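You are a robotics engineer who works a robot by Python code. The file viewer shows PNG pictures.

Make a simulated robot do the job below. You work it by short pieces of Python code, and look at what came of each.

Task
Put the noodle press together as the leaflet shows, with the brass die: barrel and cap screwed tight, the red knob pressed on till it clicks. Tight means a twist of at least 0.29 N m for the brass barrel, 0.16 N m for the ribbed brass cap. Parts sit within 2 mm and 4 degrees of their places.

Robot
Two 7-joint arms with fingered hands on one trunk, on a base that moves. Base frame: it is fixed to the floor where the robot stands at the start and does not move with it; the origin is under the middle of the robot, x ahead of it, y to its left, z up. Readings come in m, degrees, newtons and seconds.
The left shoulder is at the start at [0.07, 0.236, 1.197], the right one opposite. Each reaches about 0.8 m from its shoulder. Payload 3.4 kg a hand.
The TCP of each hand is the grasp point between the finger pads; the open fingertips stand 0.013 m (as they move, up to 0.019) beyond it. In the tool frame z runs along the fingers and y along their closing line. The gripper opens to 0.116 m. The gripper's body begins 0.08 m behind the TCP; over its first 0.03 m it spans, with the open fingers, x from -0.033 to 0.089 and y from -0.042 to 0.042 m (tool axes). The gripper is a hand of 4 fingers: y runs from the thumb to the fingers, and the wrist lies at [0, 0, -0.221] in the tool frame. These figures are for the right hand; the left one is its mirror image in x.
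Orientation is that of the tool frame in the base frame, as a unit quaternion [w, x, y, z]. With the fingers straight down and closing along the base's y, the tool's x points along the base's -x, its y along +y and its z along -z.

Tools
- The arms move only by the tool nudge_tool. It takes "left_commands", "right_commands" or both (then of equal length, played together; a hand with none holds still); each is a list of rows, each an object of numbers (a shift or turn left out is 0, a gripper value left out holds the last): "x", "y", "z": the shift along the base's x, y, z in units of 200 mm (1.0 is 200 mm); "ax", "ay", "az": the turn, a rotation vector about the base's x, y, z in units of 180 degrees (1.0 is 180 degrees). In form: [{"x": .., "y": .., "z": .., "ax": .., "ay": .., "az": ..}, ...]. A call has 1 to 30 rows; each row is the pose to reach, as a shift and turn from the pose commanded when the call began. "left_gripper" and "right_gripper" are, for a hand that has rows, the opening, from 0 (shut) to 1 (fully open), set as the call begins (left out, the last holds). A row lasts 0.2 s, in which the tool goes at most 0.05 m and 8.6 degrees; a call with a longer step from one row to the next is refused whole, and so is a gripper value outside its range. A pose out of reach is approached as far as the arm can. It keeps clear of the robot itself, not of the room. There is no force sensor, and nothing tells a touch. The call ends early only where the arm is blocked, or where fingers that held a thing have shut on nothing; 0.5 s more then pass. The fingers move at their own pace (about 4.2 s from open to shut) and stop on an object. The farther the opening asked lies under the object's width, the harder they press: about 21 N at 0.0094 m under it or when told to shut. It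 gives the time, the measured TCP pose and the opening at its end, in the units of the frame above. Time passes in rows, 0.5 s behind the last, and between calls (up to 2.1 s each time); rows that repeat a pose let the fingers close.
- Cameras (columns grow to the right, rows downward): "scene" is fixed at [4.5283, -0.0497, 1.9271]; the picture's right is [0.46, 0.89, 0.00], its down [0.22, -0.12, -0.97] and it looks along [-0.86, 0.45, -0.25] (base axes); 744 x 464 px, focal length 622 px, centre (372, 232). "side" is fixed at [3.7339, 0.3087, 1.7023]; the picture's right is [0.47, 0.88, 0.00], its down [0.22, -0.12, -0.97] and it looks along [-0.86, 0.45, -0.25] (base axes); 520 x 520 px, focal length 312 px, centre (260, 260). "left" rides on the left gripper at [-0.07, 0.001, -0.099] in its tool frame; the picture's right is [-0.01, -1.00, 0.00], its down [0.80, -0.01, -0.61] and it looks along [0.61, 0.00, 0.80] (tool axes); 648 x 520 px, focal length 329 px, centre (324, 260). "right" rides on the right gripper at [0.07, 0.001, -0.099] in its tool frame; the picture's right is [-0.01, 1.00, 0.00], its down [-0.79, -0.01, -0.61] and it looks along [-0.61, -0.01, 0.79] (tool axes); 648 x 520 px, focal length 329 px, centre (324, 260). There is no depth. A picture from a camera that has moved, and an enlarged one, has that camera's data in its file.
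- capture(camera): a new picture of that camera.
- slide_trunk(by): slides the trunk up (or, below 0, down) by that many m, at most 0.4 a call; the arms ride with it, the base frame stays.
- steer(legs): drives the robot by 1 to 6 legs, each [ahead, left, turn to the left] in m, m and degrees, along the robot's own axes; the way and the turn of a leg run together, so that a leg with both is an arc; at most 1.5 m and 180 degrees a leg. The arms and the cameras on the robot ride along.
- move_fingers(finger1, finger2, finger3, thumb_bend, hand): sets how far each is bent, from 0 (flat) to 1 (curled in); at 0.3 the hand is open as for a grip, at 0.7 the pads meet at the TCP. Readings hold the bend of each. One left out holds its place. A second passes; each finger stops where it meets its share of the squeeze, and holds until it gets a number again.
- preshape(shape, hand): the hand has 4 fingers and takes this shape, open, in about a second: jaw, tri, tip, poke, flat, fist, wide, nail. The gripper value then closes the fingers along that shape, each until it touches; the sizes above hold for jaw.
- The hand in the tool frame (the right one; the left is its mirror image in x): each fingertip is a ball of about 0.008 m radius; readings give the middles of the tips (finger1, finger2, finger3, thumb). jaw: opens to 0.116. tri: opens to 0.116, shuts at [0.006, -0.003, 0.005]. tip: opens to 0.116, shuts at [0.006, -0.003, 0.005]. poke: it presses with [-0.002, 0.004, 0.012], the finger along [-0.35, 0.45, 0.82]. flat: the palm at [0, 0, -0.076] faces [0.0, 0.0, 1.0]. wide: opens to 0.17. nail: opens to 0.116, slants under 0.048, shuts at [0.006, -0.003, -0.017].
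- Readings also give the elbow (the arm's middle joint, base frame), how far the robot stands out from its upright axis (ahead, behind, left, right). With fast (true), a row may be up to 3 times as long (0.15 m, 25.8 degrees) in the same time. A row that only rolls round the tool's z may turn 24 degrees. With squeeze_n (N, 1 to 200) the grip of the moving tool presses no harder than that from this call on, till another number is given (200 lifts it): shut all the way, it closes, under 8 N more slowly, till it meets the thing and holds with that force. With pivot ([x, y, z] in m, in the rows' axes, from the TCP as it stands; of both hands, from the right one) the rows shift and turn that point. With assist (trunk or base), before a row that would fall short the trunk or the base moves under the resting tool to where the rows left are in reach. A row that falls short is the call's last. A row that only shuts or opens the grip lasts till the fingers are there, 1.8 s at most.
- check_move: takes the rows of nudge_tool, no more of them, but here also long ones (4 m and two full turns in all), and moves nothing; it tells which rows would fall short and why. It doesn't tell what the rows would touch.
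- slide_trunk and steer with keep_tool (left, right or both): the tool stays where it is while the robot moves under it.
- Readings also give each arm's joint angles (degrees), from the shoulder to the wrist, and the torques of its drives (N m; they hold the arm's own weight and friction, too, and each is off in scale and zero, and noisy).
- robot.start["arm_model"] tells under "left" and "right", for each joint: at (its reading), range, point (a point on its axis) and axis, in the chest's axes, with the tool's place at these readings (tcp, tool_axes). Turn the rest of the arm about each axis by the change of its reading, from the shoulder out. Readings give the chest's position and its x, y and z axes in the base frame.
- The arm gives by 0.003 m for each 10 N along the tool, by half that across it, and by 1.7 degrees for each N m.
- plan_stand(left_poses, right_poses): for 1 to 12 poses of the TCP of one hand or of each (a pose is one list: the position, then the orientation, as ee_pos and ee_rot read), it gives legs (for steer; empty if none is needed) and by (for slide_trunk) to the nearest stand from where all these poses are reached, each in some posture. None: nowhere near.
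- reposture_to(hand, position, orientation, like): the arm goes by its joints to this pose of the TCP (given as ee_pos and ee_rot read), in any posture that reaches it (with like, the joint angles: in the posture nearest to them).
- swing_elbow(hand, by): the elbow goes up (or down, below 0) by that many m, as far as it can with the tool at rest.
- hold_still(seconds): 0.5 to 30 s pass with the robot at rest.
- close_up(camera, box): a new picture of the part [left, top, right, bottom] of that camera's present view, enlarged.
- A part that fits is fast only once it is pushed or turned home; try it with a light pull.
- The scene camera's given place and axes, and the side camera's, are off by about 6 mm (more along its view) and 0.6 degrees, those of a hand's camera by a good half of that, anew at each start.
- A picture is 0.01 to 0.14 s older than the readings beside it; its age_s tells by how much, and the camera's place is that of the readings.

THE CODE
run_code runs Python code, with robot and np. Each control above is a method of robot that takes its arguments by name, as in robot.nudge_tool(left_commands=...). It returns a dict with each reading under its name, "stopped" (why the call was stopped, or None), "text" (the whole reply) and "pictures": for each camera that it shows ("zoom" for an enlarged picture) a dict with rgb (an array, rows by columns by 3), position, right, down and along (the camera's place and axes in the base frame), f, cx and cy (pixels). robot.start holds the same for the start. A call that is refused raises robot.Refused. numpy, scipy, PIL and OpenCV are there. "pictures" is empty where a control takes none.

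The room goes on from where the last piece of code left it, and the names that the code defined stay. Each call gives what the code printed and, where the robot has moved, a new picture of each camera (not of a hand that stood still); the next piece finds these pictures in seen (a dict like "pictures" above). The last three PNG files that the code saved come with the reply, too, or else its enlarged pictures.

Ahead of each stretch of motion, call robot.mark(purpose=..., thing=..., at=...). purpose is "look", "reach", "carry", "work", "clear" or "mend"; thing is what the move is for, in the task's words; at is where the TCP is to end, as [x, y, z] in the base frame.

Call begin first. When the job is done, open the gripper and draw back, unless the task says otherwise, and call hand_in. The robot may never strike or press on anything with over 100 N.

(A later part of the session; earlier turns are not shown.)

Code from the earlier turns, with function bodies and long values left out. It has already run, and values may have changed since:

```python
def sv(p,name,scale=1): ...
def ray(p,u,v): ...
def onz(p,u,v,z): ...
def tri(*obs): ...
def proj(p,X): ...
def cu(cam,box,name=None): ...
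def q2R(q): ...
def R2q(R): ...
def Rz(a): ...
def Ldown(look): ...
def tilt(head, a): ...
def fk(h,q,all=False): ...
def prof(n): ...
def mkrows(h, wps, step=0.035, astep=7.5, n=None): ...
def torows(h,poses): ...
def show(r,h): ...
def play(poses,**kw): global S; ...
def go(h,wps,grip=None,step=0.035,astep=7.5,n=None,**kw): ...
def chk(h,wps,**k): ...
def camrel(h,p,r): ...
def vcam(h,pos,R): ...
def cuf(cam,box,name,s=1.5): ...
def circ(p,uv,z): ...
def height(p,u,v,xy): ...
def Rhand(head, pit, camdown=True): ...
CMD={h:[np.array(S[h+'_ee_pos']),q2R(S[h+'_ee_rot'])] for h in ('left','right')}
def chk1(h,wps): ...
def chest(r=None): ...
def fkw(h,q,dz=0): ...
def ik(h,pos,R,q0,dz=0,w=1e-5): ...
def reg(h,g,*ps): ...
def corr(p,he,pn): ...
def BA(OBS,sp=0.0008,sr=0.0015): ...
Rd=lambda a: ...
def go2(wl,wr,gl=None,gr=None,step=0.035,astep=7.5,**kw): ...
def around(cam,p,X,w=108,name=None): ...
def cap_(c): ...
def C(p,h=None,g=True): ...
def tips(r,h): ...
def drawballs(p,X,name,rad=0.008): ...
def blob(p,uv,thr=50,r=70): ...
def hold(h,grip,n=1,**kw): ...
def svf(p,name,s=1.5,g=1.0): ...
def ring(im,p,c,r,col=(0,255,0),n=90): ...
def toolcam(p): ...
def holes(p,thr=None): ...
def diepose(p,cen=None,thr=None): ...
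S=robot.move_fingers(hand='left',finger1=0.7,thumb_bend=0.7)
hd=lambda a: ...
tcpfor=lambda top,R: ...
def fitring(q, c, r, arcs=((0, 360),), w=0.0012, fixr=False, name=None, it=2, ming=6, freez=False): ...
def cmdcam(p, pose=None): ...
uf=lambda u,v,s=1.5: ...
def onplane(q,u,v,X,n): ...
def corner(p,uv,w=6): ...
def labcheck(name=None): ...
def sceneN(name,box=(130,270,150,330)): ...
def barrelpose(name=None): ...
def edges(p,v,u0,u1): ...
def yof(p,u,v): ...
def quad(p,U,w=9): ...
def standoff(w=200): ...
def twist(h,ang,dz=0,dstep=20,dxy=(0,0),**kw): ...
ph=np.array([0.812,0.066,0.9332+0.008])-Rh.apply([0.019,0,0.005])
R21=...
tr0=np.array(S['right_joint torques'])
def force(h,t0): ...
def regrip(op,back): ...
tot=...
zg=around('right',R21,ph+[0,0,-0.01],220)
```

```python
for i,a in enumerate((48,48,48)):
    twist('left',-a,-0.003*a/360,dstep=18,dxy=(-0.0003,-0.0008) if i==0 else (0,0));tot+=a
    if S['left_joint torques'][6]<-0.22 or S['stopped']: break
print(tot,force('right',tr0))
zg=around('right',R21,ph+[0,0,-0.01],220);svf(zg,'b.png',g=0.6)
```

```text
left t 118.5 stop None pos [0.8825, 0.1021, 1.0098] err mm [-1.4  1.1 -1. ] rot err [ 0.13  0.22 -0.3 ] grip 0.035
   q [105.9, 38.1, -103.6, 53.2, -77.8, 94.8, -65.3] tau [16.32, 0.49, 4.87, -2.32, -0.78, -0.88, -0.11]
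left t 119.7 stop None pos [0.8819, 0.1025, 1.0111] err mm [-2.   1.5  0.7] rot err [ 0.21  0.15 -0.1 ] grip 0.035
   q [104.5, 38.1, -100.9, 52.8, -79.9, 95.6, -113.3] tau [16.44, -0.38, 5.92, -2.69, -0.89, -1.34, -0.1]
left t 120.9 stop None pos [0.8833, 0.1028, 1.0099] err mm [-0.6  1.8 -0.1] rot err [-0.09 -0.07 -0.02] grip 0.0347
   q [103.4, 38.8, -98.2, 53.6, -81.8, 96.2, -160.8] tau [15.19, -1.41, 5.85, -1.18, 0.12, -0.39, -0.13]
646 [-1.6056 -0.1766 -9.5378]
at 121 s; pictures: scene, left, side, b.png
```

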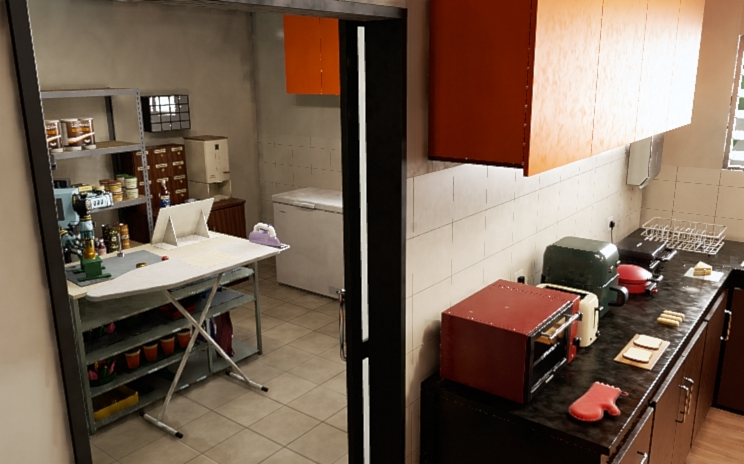

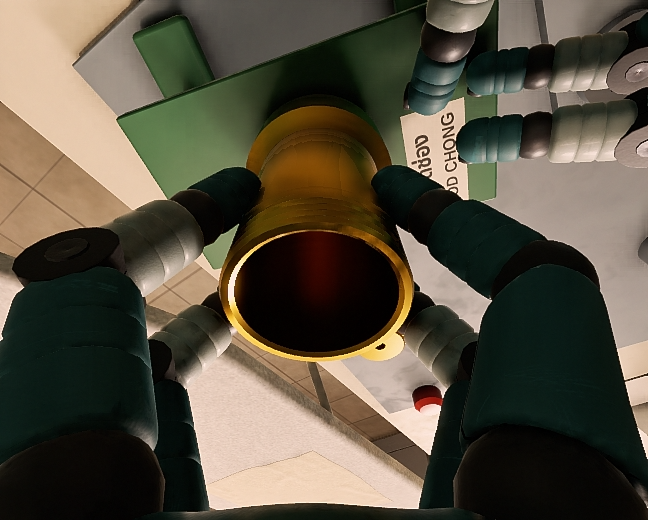

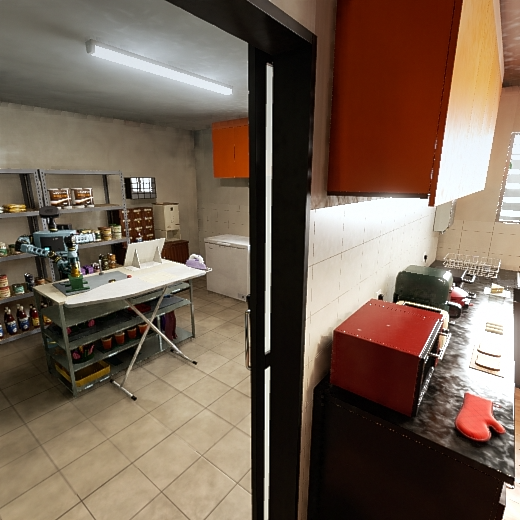

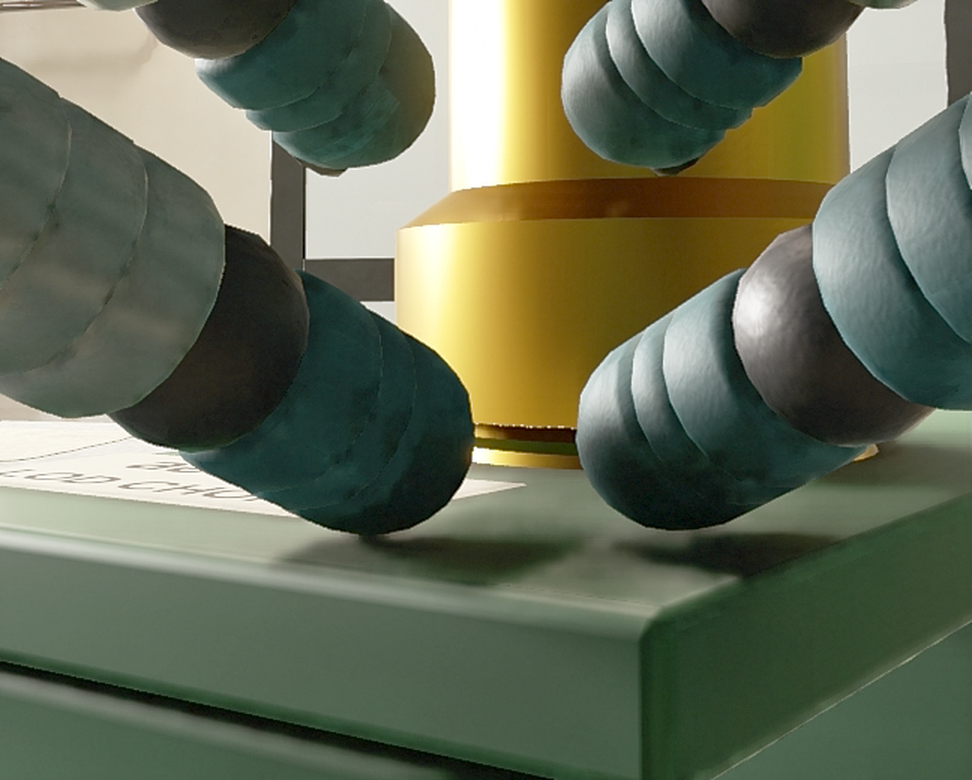

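```python
robot.mark(purpose='work',thing='brass barrel',at=(CMD['left'][0]-[0,0,0.002]).tolist())
regrip(0.048,324)
for i,a in enumerate((54,)*6):
    twist('left',-a,-0.003*a/360,dstep=20);tot+=a
    if S['left_joint torques'][6]<-0.22 or S['stopped']: break
print(tot,force('right',tr0))
zg=around('right',R21,ph+[0,0,-0.01],220);svf(zg,'b.png',g=0.6)
```

```text
left t 121.9 stop None pos [0.884, 0.1011, 1.0101] err mm [0.1 0.1 0.1] rot err [-0.02 -0.16 -0.02] grip 0.0486
   q [103.5, 38.7, -98.2, 53.5, -81.8, 96.2, -160.8] tau [14.23, 0.07, 4.84, -0.8, 0.05, -0.02, -0.06]
left t 125.9 stop None pos [0.8844, 0.1008, 1.0097] err mm [ 0.5 -0.2 -0.3] rot err [ 0.04 -0.11  0.2 ] grip 0.0481
   q [110.3, 36.9, -113.4, 53.2, -70.9, 91.1, 162.1] tau [13.91, -0.75, 4.71, -1.72, 0.02, -0.05, -0.03]
left t 127.5 stop None pos [0.8851, 0.1017, 1.0087] err mm [ 1.2  0.7 -1.3] rot err [ 0.15 -0.07 -0.06] grip 0.0357
   q [110.3, 36.9, -113.4, 53.3, -70.9, 91.0, 161.9] tau [14.79, -1.22, 4.93, -1.9, 0.17, 0.2, 0.0]
left t 128.7 stop None pos [0.8847, 0.1005, 1.0081] err mm [ 0.8 -0.5 -1.5] rot err [-0.23  0.02 -0.17] grip 0.0362
   q [108.3, 37.7, -109.0, 53.4, -73.8, 92.3, 108.2] tau [15.35, 1.22, 4.65, -3.19, -0.93, 0.27, -0.12]
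left t 129.9 stop None pos [0.8838, 0.0995, 1.0082] err mm [-0.1 -1.5 -0.9] rot err [-0.03  0.16 -0.01] grip 0.0362
   q [107.4, 37.7, -107.3, 53.2, -75.1, 93.1, 54.6] tau [15.2, 0.66, 4.51, -2.99, -1.2, -0.09, -0.13]
left t 131.4 stop None pos [0.8826, 0.0995, 1.0076] err mm [-1.3 -1.5 -1.1] rot err [ 0.08  0.31 -0.16] grip 0.0362
   q [105.7, 38.2, -103.7, 53.4, -77.8, 94.4, 0.7] tau [17.2, 1.57, 5.1, -3.29, -1.4, -0.65, -0.12]
left t 132.6 stop None pos [0.8817, 0.1026, 1.0075] err mm [-2.2  1.6 -0.7] rot err [-0.01  0.11 -0.38] grip 0.0362
   q [105.1, 38.4, -102.6, 53.6, -78.6, 94.6, -53.3] tau [16.18, -0.5, 5.89, -2.75, -0.9, -1.19, -0.1]
left t 133.9 stop None pos [0.8833, 0.1027, 1.0068] err mm [-0.6  1.7 -1. ] rot err [-0.01  0.26  0.2 ] grip 0.0362
   q [103.6, 38.5, -99.6, 53.2, -80.9, 95.6, -106.9] tau [15.7, -0.79, 5.98, -1.46, -0.29, -1.07, -0.16]
left t 135.3 stop None pos [0.8844, 0.1067, 1.0073] err mm [ 0.5  5.7 -0. ] rot err [-0.07  0.09  2.43] grip 0.0346
   q [103.6, 38.6, -99.6, 53.0, -81.0, 95.5, -159.0] tau [14.5, -6.91, 7.88, 3.02, 2.47, -1.07, -1.46]
970 [  0.1368   2.1566 -10.0322]
at 135 s; pictures: scene, left, side, b.png
```

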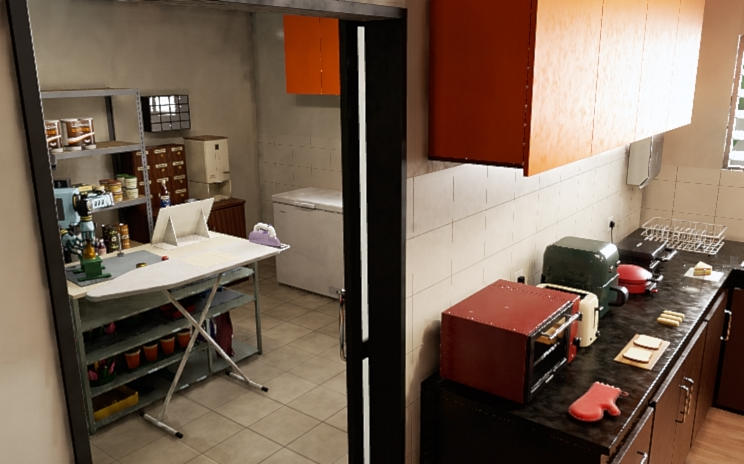

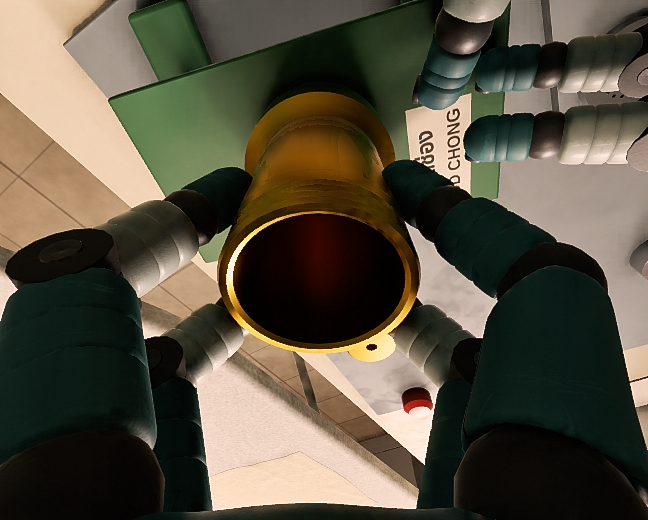

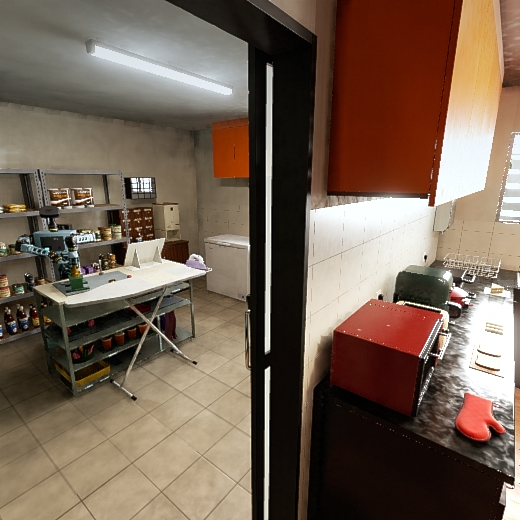

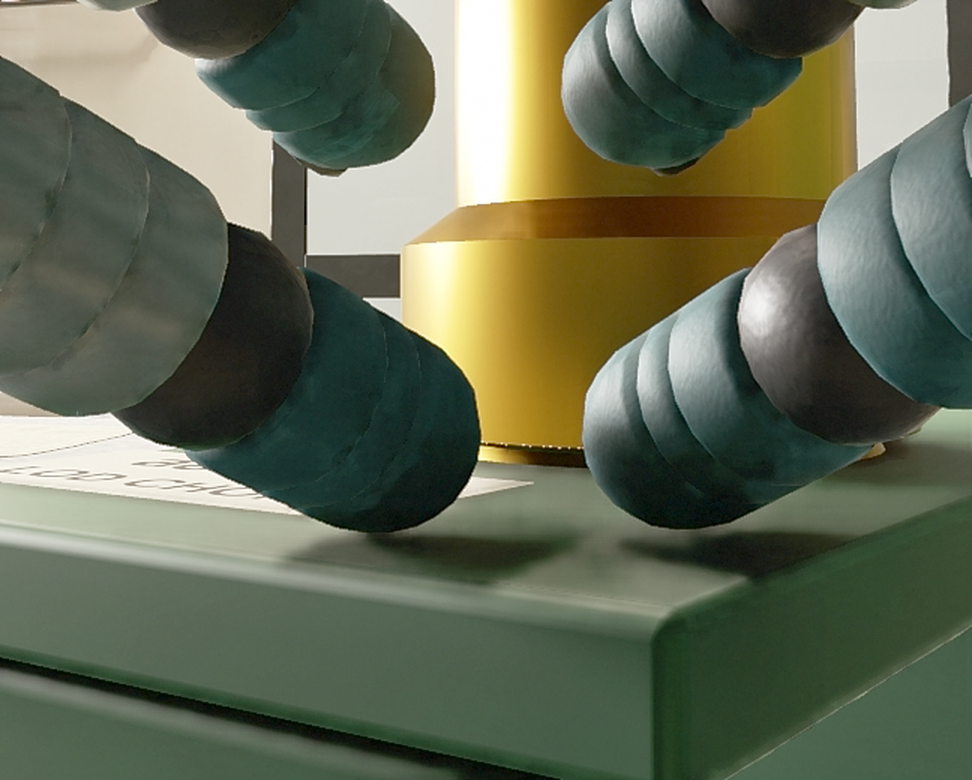

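```python
robot.mark(purpose='clear',thing='brass barrel',at=[0.884,0.101,1.07])
hold('left',0.052/0.116)
go('left',[([0.8839,0.101,1.07],Rz(20)*CMD['left'][1])],step=0.03)
P22=[CMD['left'][0].copy(),CMD['left'][1]]
Lq=cmdcam(cap_('left'));BT=np.array([0.8835,0.1015,1.036])
q=cmdcam(around('left',Lq,BT,200))
bt=fitring(q,BT,0.0237,w=0.0015,name='a.png');print(bt)
c0=fitring(q,bt[0],0.0259,w=0.0006);print(c0)
zt=around('right',R21,BT-[0,0,0.045],290);svf(zt,'b.png',g=0.7)
r=chk1('left',[([0.70,0.22,1.07],Ldown(150)),([0.5765,0.2875,1.02],Ldown(200)),([0.5765,0.2875,0.932],Ldown(200)),([0.60,0.27,1.1],Ldown(230)),([0.8,0.16,1.145],Ldown(290)),([0.887,0.097,1.145],Ldown(310)),([0.887,0.097,1.055],Ldown(310))])
```

```text
left t 136.8 stop None pos [0.8832, 0.1001, 1.0068] err mm [-0.7 -0.9 -0.5] rot err [ 0.09  0.07 -0.18] grip 0.0529
   q [103.6, 38.5, -99.5, 53.3, -80.9, 95.5, -161.0] tau [14.25, 0.04, 4.85, -1.09, 0.06, -0.02, -0.05]
left t 138.0 stop None pos [0.8838, 0.1019, 1.0713] err mm [-0.1  0.9  1.3] rot err [0.16 0.01 0.03] grip 0.0528
   q [109.2, 34.0, -98.6, 45.2, -80.4, 102.6, -144.2] tau [14.96, -1.14, 3.97, -0.75, -0.02, -0.05, -0.03]
(array([0.8839, 0.101 , 1.036 ]), np.float64(0.02374985340702855), 152, 0.00021641031078854268)
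(array([0.8842, 0.1008, 1.036 ]), np.float64(0.025748536715560162), 63, 9.313869511381329e-05)
left hand would fall short: row 6, 7 (row 6: joint 2 at its end (1 is at the shoulder); short by 0.034 m and 6.0 degrees; another posture of the arm reaches the last pose; with assist the robot looks for a place from which the rows are in reach)
left fingertips at the last pose, as now bent (base frame): [[0.848, 0.089, 1.05], [0.872, 0.06, 1.051], [0.925, 0.104, 1.05], [0.901, 0.133, 1.051]]
at 138 s; pictures: scene, left, side, a.png, b.png
```

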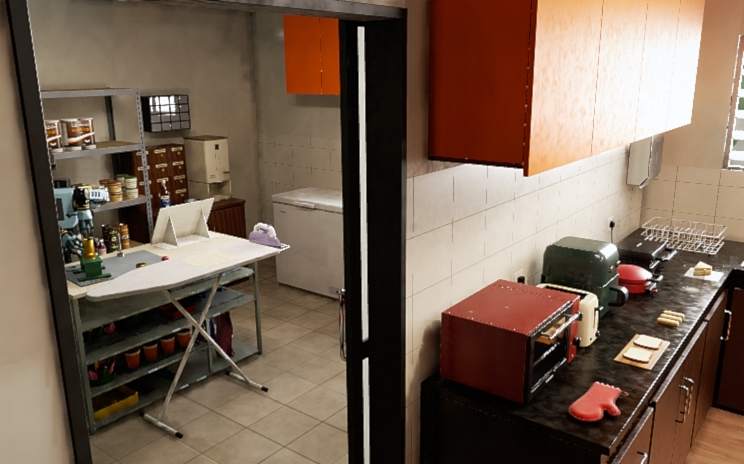

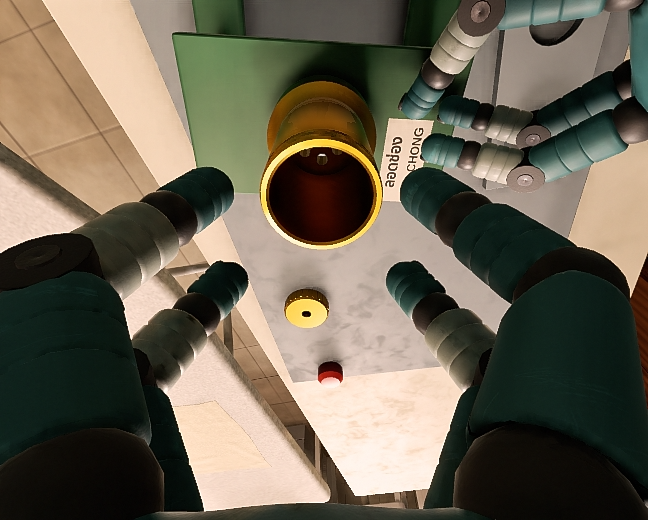

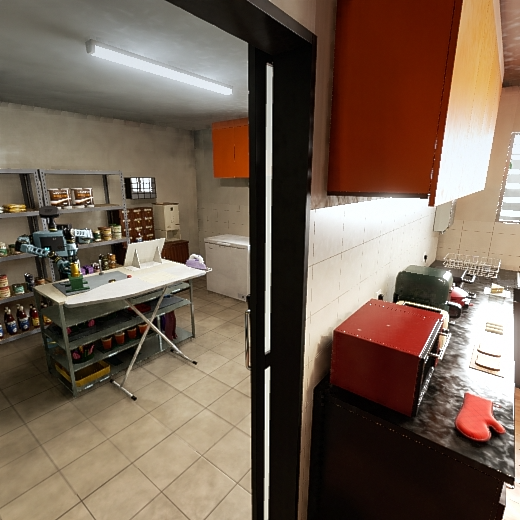

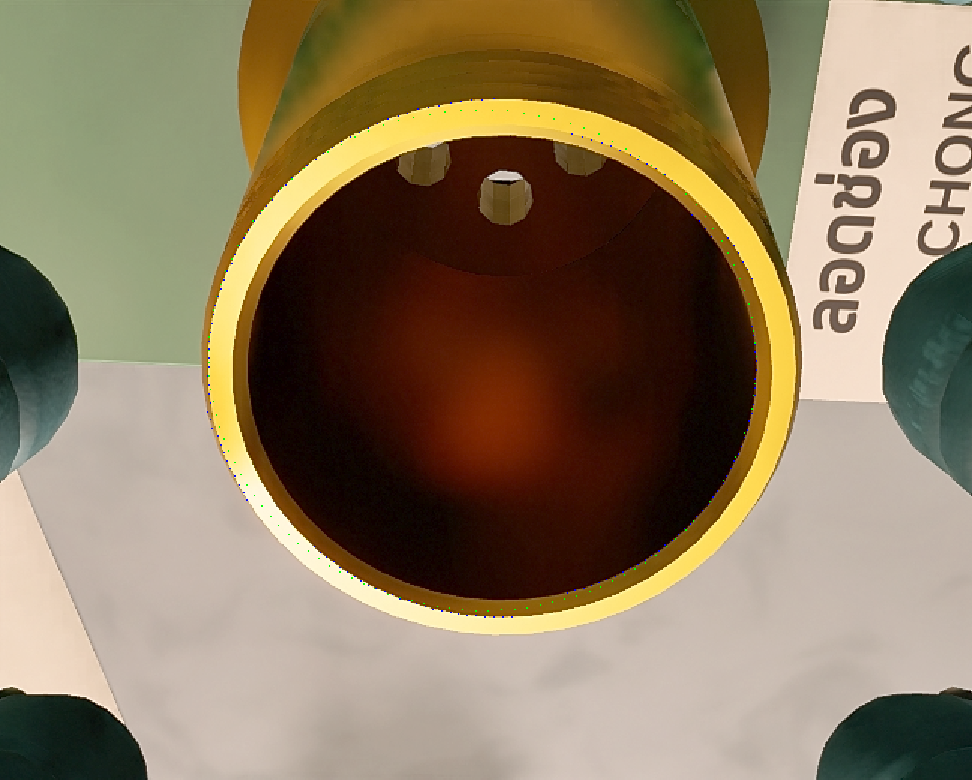

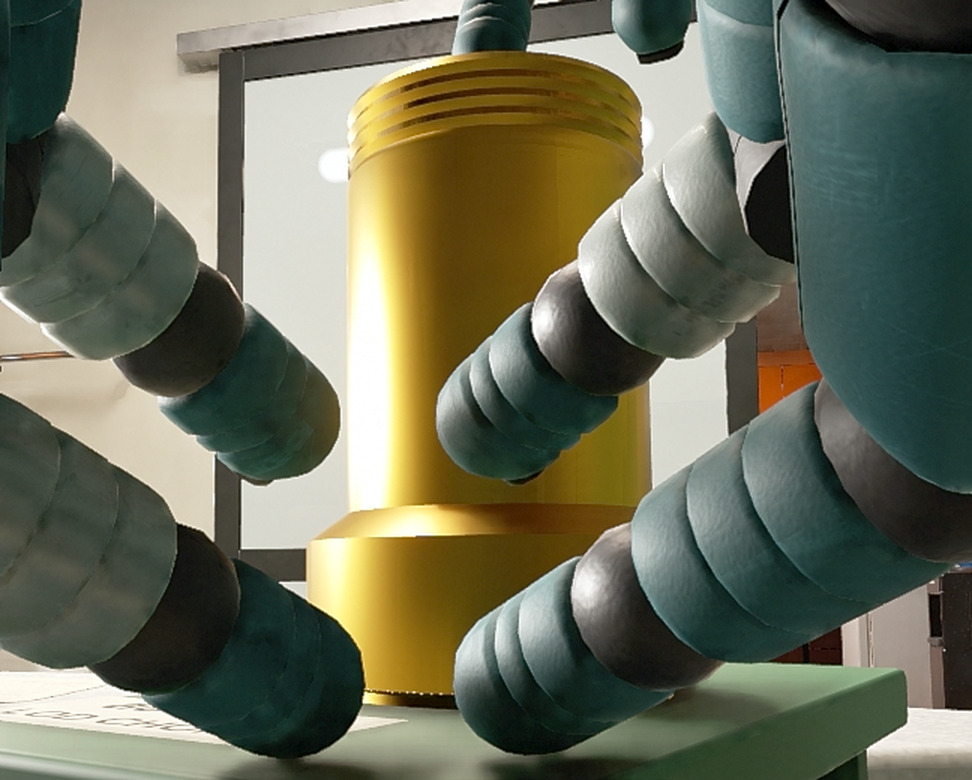

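```python
c0=circ(q,[(140,245),(200,110),(330,66),(470,120),(530,245),(470,372),(333,423),(190,365)],1.036);print(c0)
bt=fitring(q,np.r_[c0[0][:2],1.036],c0[0][2],w=0.0005);print(bt)
RB=0.0257
bt=fitring(q,bt[0],RB,w=0.0008,freez=True);print(bt)
def chk2(h,wps):
    r=robot.check_move(**{h+'_commands':torows(h,[(np.array(p,float),R) for p,R in wps])}); print(r['text'].split('\n')[0][:260]); return r['text'].startswith('every')
A=[([0.75,0.19,1.05],Ldown(150)),([0.5765,0.2875,1.005],Ldown(200)),([0.5765,0.2875,0.932],Ldown(200))]
for mid in ([([0.58,0.285,0.96],Ldown(205)),([0.72,0.25,1.0],Ldown(250)),([0.82,0.2,1.14],Ldown(290))],
            [([0.58,0.285,0.95],Ldown(205)),([0.76,0.26,0.96],Ldown(250)),([0.83,0.2,1.14],Ldown(290))]):
    chk2('left',A+mid+[([0.887,0.097,1.145],Ldown(310)),([0.887,0.097,1.055],Ldown(310))])
    chk2('left',A+mid+[([0.882,0.101,1.14],Ldown(310)),([0.887,0.097,1.055],Ldown(310))])
```

```text
(array([0.8822, 0.1017, 0.0255]), np.float64(0.00032016861624518944))
(array([0.8821, 0.1017, 1.036 ]), np.float64(0.02559038391549483), 171, 1.9001088579845976e-05)
(array([0.882 , 0.102 , 1.0355]), 0.0257, 175, 1.968264866379632e-05)
left hand would fall short: row 7 (row 7: the arm is stretched; short by 0.006 m and 1.0 degrees; another posture of the arm reaches the last pose; with assist the robot looks for a place from which the rows are in reach)
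every row is in reach
left hand would fall short: row 7 (row 7: the arm is stretched; short by 0.007 m and 1.0 degrees; another posture of the arm reaches the last pose; with assist the robot looks for a place from which the rows are in reach)
every row is in reach
at 138 s; pictures: scene, side
```

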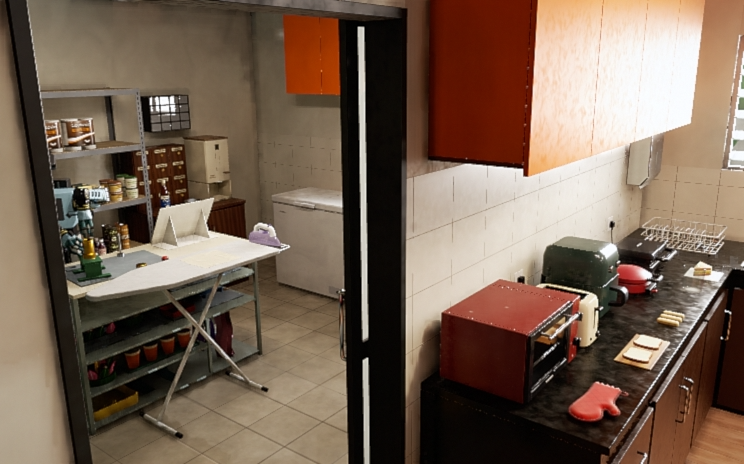

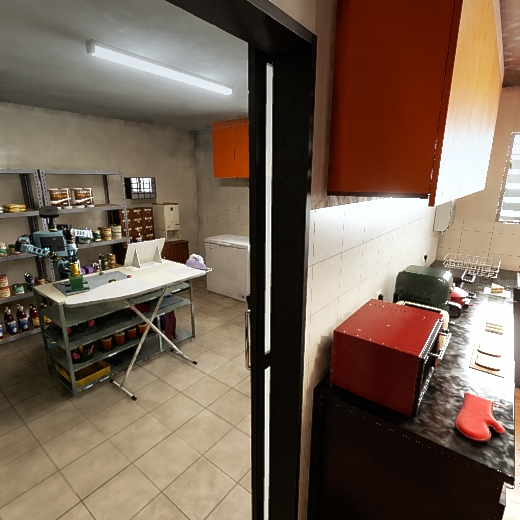

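```python
BT=bt[0].copy()
Rl=Ldown(140);off=Rl.apply([-0.005,-0.003,0])
pp=np.array([0.5765,0.2875,0])-off;pb=BT*[1,1,0]-off
A=[([0.75,0.19,1.055],Ldown(120)),(pp+[0,0,1.005],Rl)]
ok=chk2('left',A+[(pp+[0,0,0.932],Rl),(pp+[0.004,0,0.96],Rl),([0.72,0.25,1.0],Rl),([0.82,0.19,1.146],Rl),(pb+[0,0,1.146],Rl),(pb+[0,0,1.055],Rl)])
if ok:
    robot.mark(purpose='reach',thing='plunger',at=(pp+[0,0,0.932]).tolist())
    S=robot.preshape(shape='tri',hand='left');print(S['left_fingertips'])
    go('left',A,step=0.03,grip=0.032/0.116);print(S['left_fingertips'])
    Lq=cmdcam(cap_('left'));q23=cmdcam(around('left',Lq,[0.5765,0.2875,0.92],200,'a.png'))
```

```text
every row is in reach
[[-0.0192, 0.0656, 0.005], [0.0188, 0.0652, 0.0052], [0.0191, -0.0639, 0.0047], [-0.0187, -0.0654, 0.0055]]
left t 142.4 stop None pos [0.5757, 0.2924, 1.0055] err mm [ 1.1 -0.6  0.5] rot err [-0.15 -0.07 -0.13] grip 0.0323
   q [107.7, 118.8, -85.0, 135.4, -81.1, 110.2, -95.7] tau [0.06, -1.62, 5.07, -0.95, 0.12, 0.01, -0.04]
[[-0.0196, 0.0249, 0.0045], [0.0195, 0.0247, 0.0045], [0.0191, -0.024, 0.0048], [-0.0187, -0.024, 0.0056]]
at 142 s; pictures: scene, left, side, a.png
```

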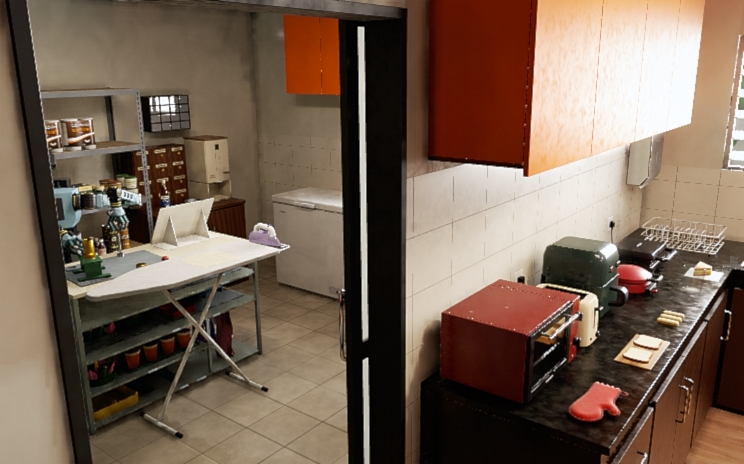

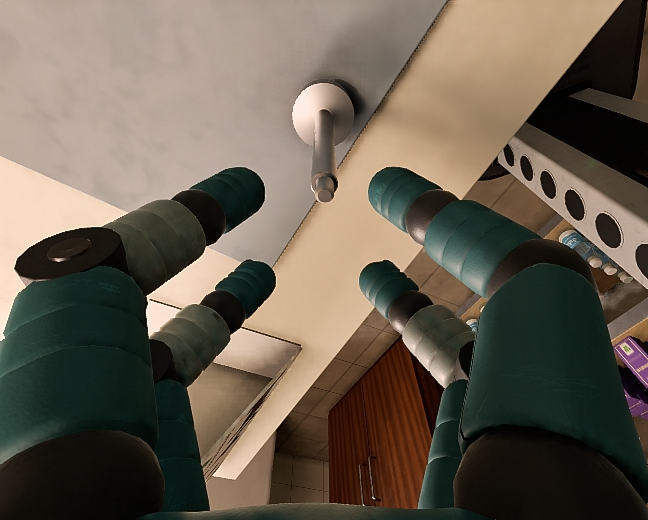

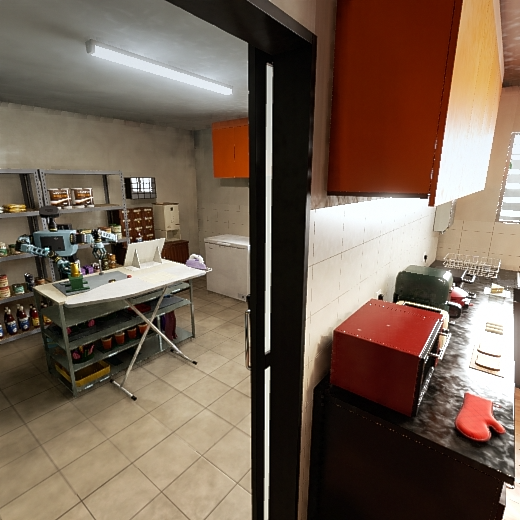

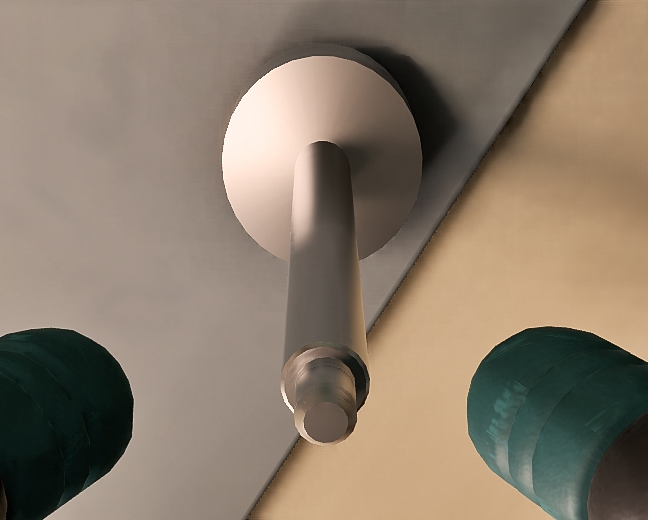

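```python
c0=circ(q23,[(222,165),(250,90),(322,56),(395,90),(422,165),(395,232),(250,232)],0.849)
pt=fitring(q23,np.r_[c0[0][:2],0.849],c0[0][2],w=0.001);print(pt)
tip=height(q23,326,423,pt[0]);print('tip',tip,circ(q23,[(304,423),(326,402),(348,423),(326,443)],tip[2]),circ(q23,[(294,415),(357,415),(326,445),(302,436),(349,436)],tip[2]-0.002))
print('shoulder',circ(q23,[(281,388),(300,352),(325,343),(355,355),(370,388)],0.965))
Rl=Ldown(140);off=Rl.apply([-0.0182,0,0]);ax0=(pt[0]+tip)/2*[1,1,0]
pp=ax0-off;pb=BT*[1,1,0]-off
ok=chk2('left',[(pp+[0,0,0.985],Rl),(pp+[0,0,0.932],Rl),(pp+[0.004,0,0.96],Rl),([0.72,0.25,1.0],Rl),([0.82,0.19,1.146],Rl),(pb+[0,0,1.146],Rl),(pb+[0,0,1.055],Rl)])
```

```text
(array([0.5745, 0.2893, 0.849 ]), np.float64(0.0220581174715854), 152, 2.7209630067208737e-05)
tip [0.5745 0.2892 0.974 ] (array([0.5745, 0.2892, 0.0028]), np.float64(2.733356149164229e-05)) (array([0.5744, 0.2893, 0.0041]), np.float64(4.1637433061940225e-05))
shoulder (array([0.5752, 0.2886, 0.0059]), np.float64(0.00011434407991359023))
every row is in reach
at 142 s; pictures: scene, side
```

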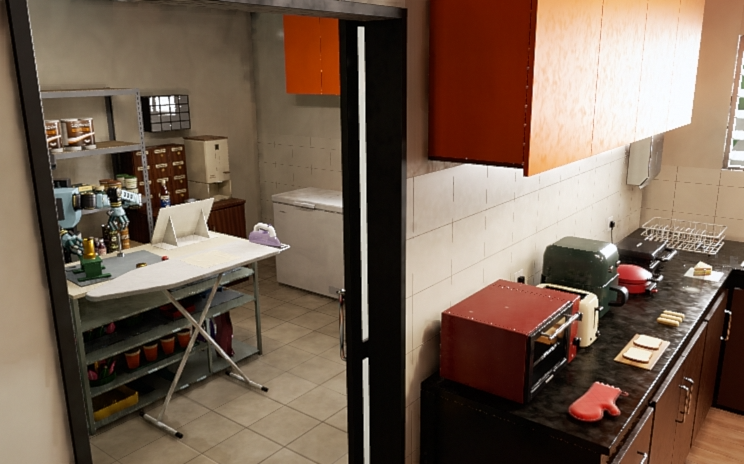

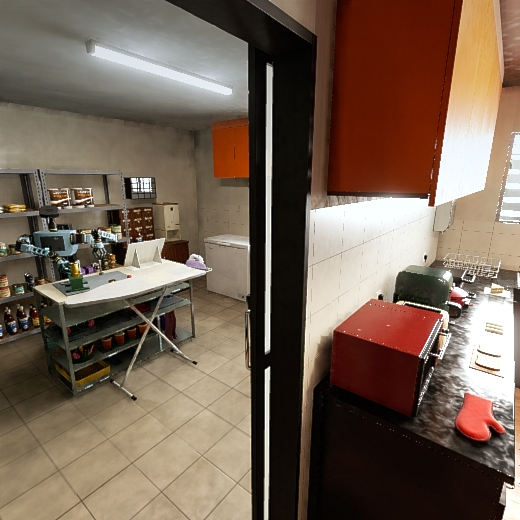

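```python
robot.mark(purpose='reach',thing='plunger',at=(pp+[0,0,0.934]).tolist())
go('left',[(pp+[0,0,0.985],Rl),(pp+[0,0,0.934],Rl)],step=0.02,grip=0.02/0.116);print(S['left_fingertips'])
Lq=cmdcam(cap_('left'));q24=cmdcam(around('left',Lq,[0.5745,0.2892,0.92],260,'a.png'))
p2=fitring(q24,pt[0],pt[1],w=0.002,freez=True,name='b.png');print(p2,Rl.inv().apply(p2[0]-CMD['left'][0]))
print(proj(q24,p2[0]+[0,0,0.125]))
```

```text
left t 144.1 stop None pos [0.5589, 0.2996, 0.9318] err mm [-1.6 -1.3 -2.2] rot err [-0.11  0.04 -0.13] grip 0.0206
   q [93.5, 127.3, -90.2, 139.7, -89.4, 93.2, -101.0] tau [-1.19, -0.13, 4.72, -0.45, -0.04, -0.11, -0.03]
[[-0.0188, 0.018, 0.0051], [0.0191, 0.0176, 0.0056], [0.0194, -0.018, 0.0057], [-0.019, -0.0178, 0.004]]
(array([0.5758, 0.2885, 0.8515]), np.float64(0.0220581174715854), 120, 3.8520856782712706e-05) [-0.0197  0.0003  0.0825]
[311.4591 522.4325]
at 144 s; pictures: scene, left, side, a.png, b.png
```

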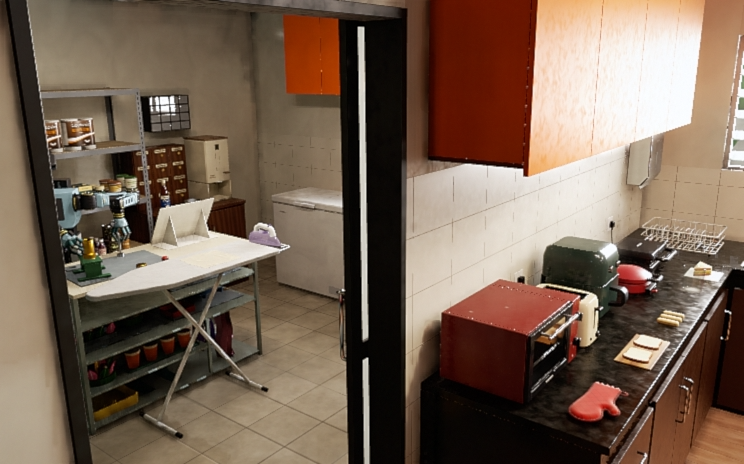

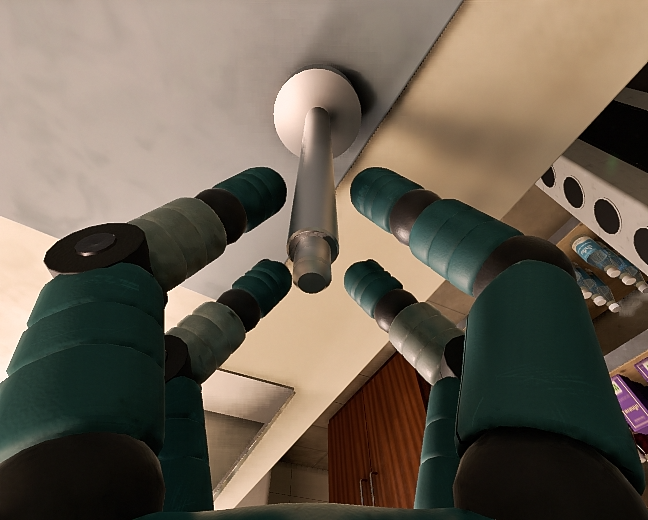

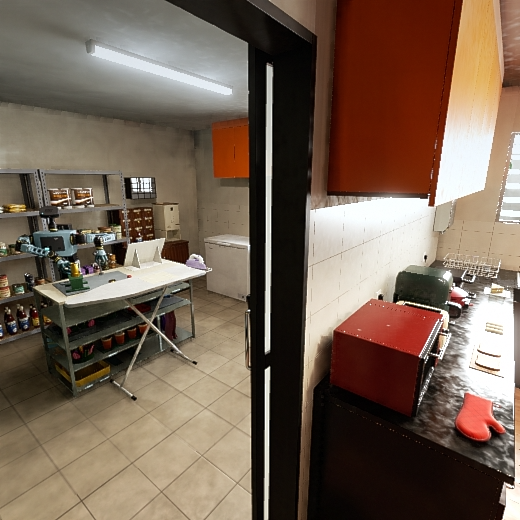

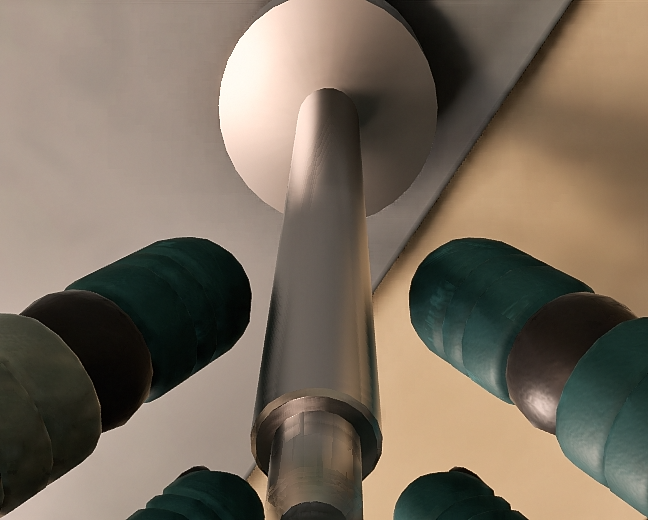

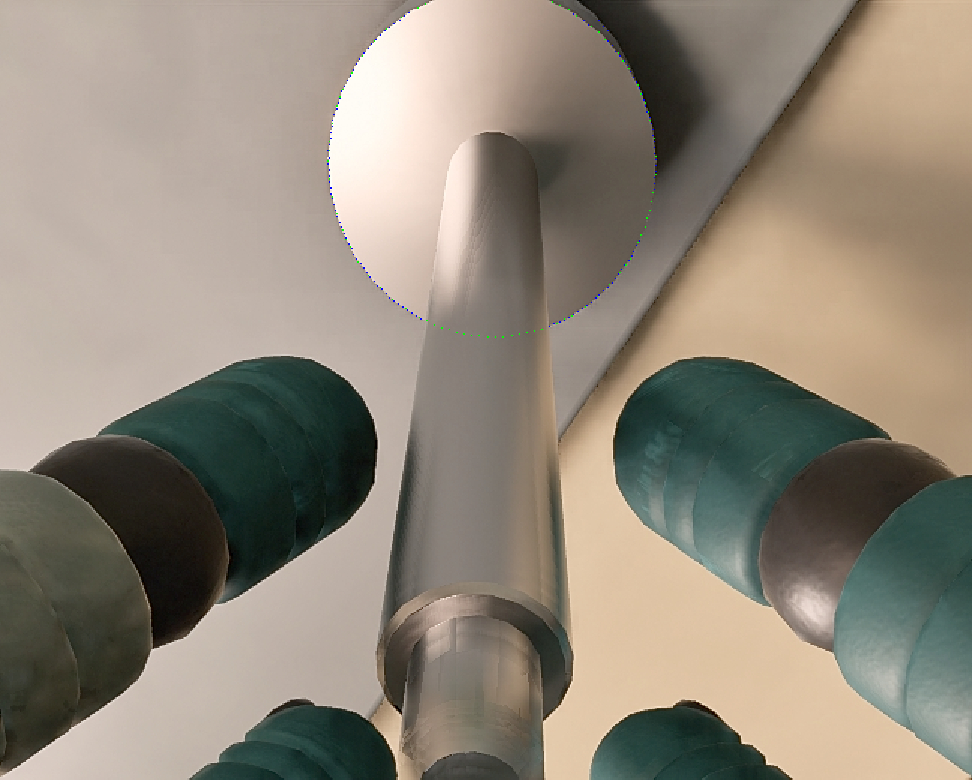

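```python
p=CMD['left'][0]+Rl.apply([-0.0012,0.001,0])
play({'left':[(p,Rl)]*5},left_gripper=0.0,squeeze_n=16);print(S['left_fingertips'],S['left_bend'])
def plunger(name=None):
    q=cmdcam(cu('left',[262,62,372,150]));c=CMD['left'][0]+CMD['left'][1].apply(PLT)
    f=fitring(q,c,pt[1],w=0.002,freez=True,name=name,it=3);t=CMD['left'][1].inv().apply(f[0]-CMD['left'][0]);print('piston top in tool',t,f[2:]);return t
PLT=np.array([-0.0185,-0.0007,0.083]);PLT=plunger()
ft=np.array(S['left_fingertips'])
if 0.019<ft[0,1]-ft[3,1]<0.027:
    robot.mark(purpose='carry',thing='plunger',at=(pb+[0,0,1.056]).tolist())
    go('left',[(p+[0.004,0,0.025],Rl)],step=0.012);print(S['left_fingertips'])
    PLT=plunger('a.png')
zs=cu('scene',[60,210,184,287],'b.png')
```

```text
left t 145.3 stop None pos [0.5624, 0.3004, 0.9314] err mm [ 0.3 -0.5 -2.6] rot err [-0.11  0.04 -0.13] grip 0.0051
   q [93.4, 126.9, -90.1, 139.4, -89.3, 93.2, -100.9] tau [-0.89, -0.3, 5.1, -0.07, 0.08, -0.16, -0.04]
[[-0.0195, 0.0102, 0.0049], [0.0187, 0.0048, 0.0033], [0.0187, -0.0054, 0.0041], [-0.0182, -0.0112, 0.0041]] [0.69, 0.71, 0.71, 0.67]
piston top in tool [-0.0188 -0.0008  0.0826] (118, 2.5699376768474613e-05)
left t 146.4 stop None pos [0.5653, 0.2997, 0.9591] err mm [-0.8 -1.2  0.1] rot err [-0.11  0.04 -0.13] grip 0.0048
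   q [95.6, 125.0, -85.3, 138.0, -85.2, 98.5, -100.1] tau [0.56, -0.55, 6.02, -0.93, 0.16, -0.04, -0.02]
[[-0.0195, 0.0102, 0.0049], [0.0187, 0.0048, 0.0033], [0.0187, -0.0054, 0.0041], [-0.0182, -0.0112, 0.0041]]
piston top in tool [-0.0184 -0.0022  0.0828] (114, 2.9086464835133274e-05)
at 146 s; pictures: scene, left, side, a.png, b.png
```

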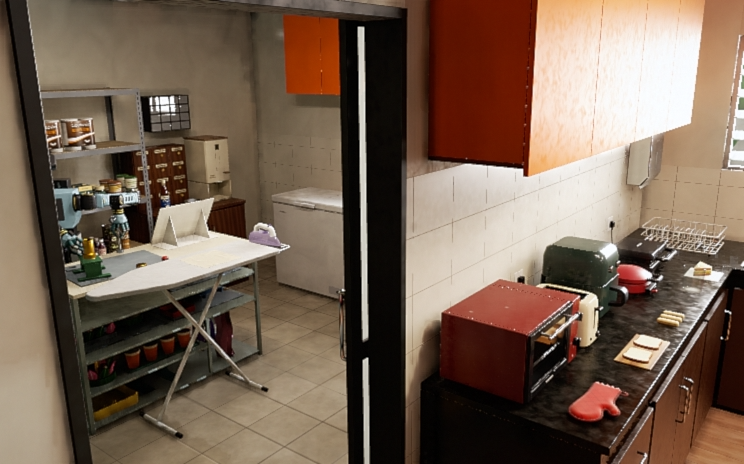

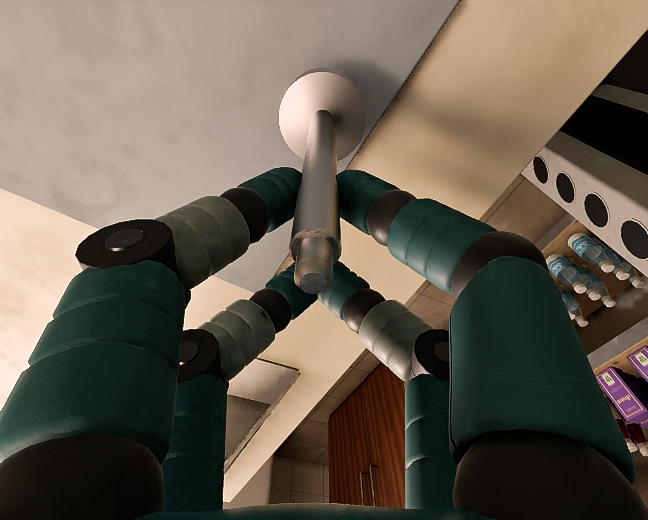

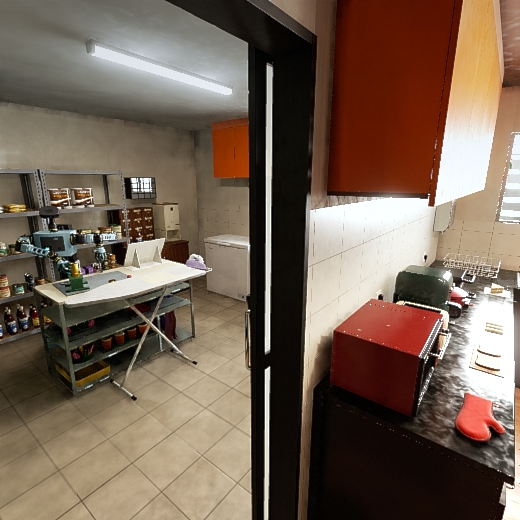

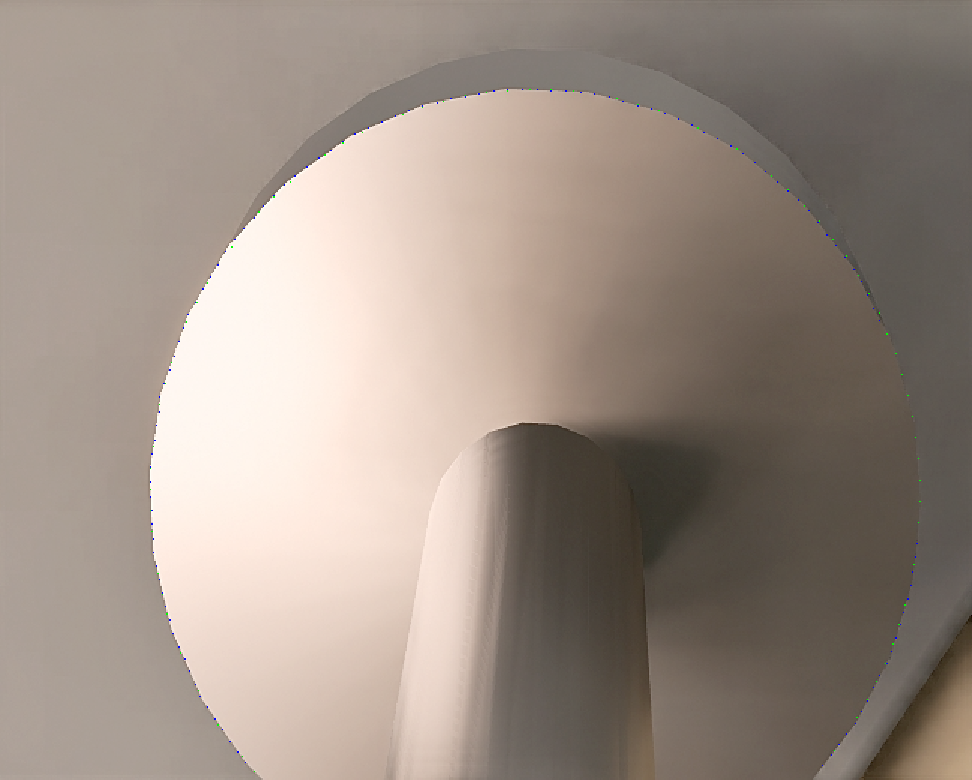

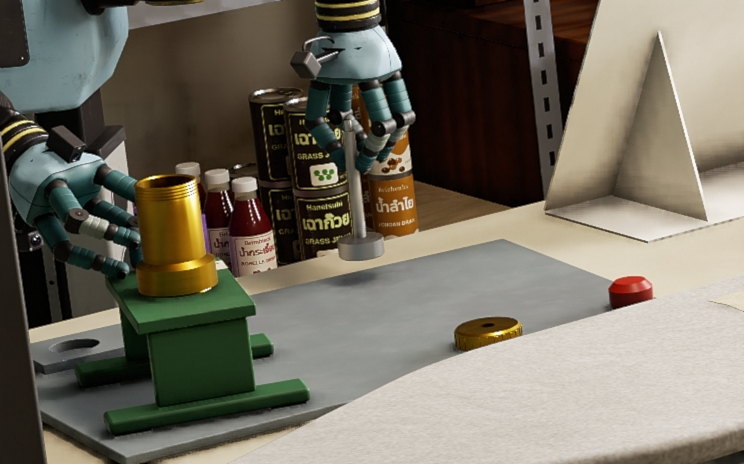

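```python
pb=BT*[1,1,0]-Rl.apply(PLT*[1,1,0])
W=[([0.72,0.25,0.995],Rl),([0.82,0.19,1.146],Rl),(pb+[0,0,1.145],Rl)]
ok=chk2('left',mkrows('left',W,step=0.028))
if ok:
    go('left',W,step=0.028);print(S['left_fingertips'],force('right',tr0))
    PLT=plunger()
    q25=cmdcam(cu('left',[252,52,392,164],'a.png'))
    m=fitring(q25,BT,RB,arcs=((-150,70),),w=0.002,fixr=True,name='c.png',it=3);print(m)
    zt=around('right',R21,BT+[0,0,0.005],150);svf(zt,'b.png',g=0.7)
```

```text
every row is in reach
left t 150.7 stop None pos [0.8682, 0.1164, 1.1447] err mm [-1.1  0.9 -0.3] rot err [-0.14  0.29 -0.13] grip 0.0046
   q [117.0, 31.5, -99.2, 38.7, -79.4, 111.0, -106.0] tau [15.37, -1.61, 4.29, -0.85, 0.0, -0.15, -0.02]
[[-0.0195, 0.0102, 0.0049], [0.0187, 0.0048, 0.0033], [0.0187, -0.0054, 0.0041], [-0.0182, -0.0112, 0.0041]] [ -1.4189   0.8444 -10.3511]
piston top in tool [-0.0189 -0.0023  0.0827] (126, 3.489493180852503e-05)
(array([0.8803, 0.1029, 1.0355]), 0.0257, 85, 0.00019735427702822356)
at 151 s; pictures: scene, left, side, a.png, c.png, b.png
```

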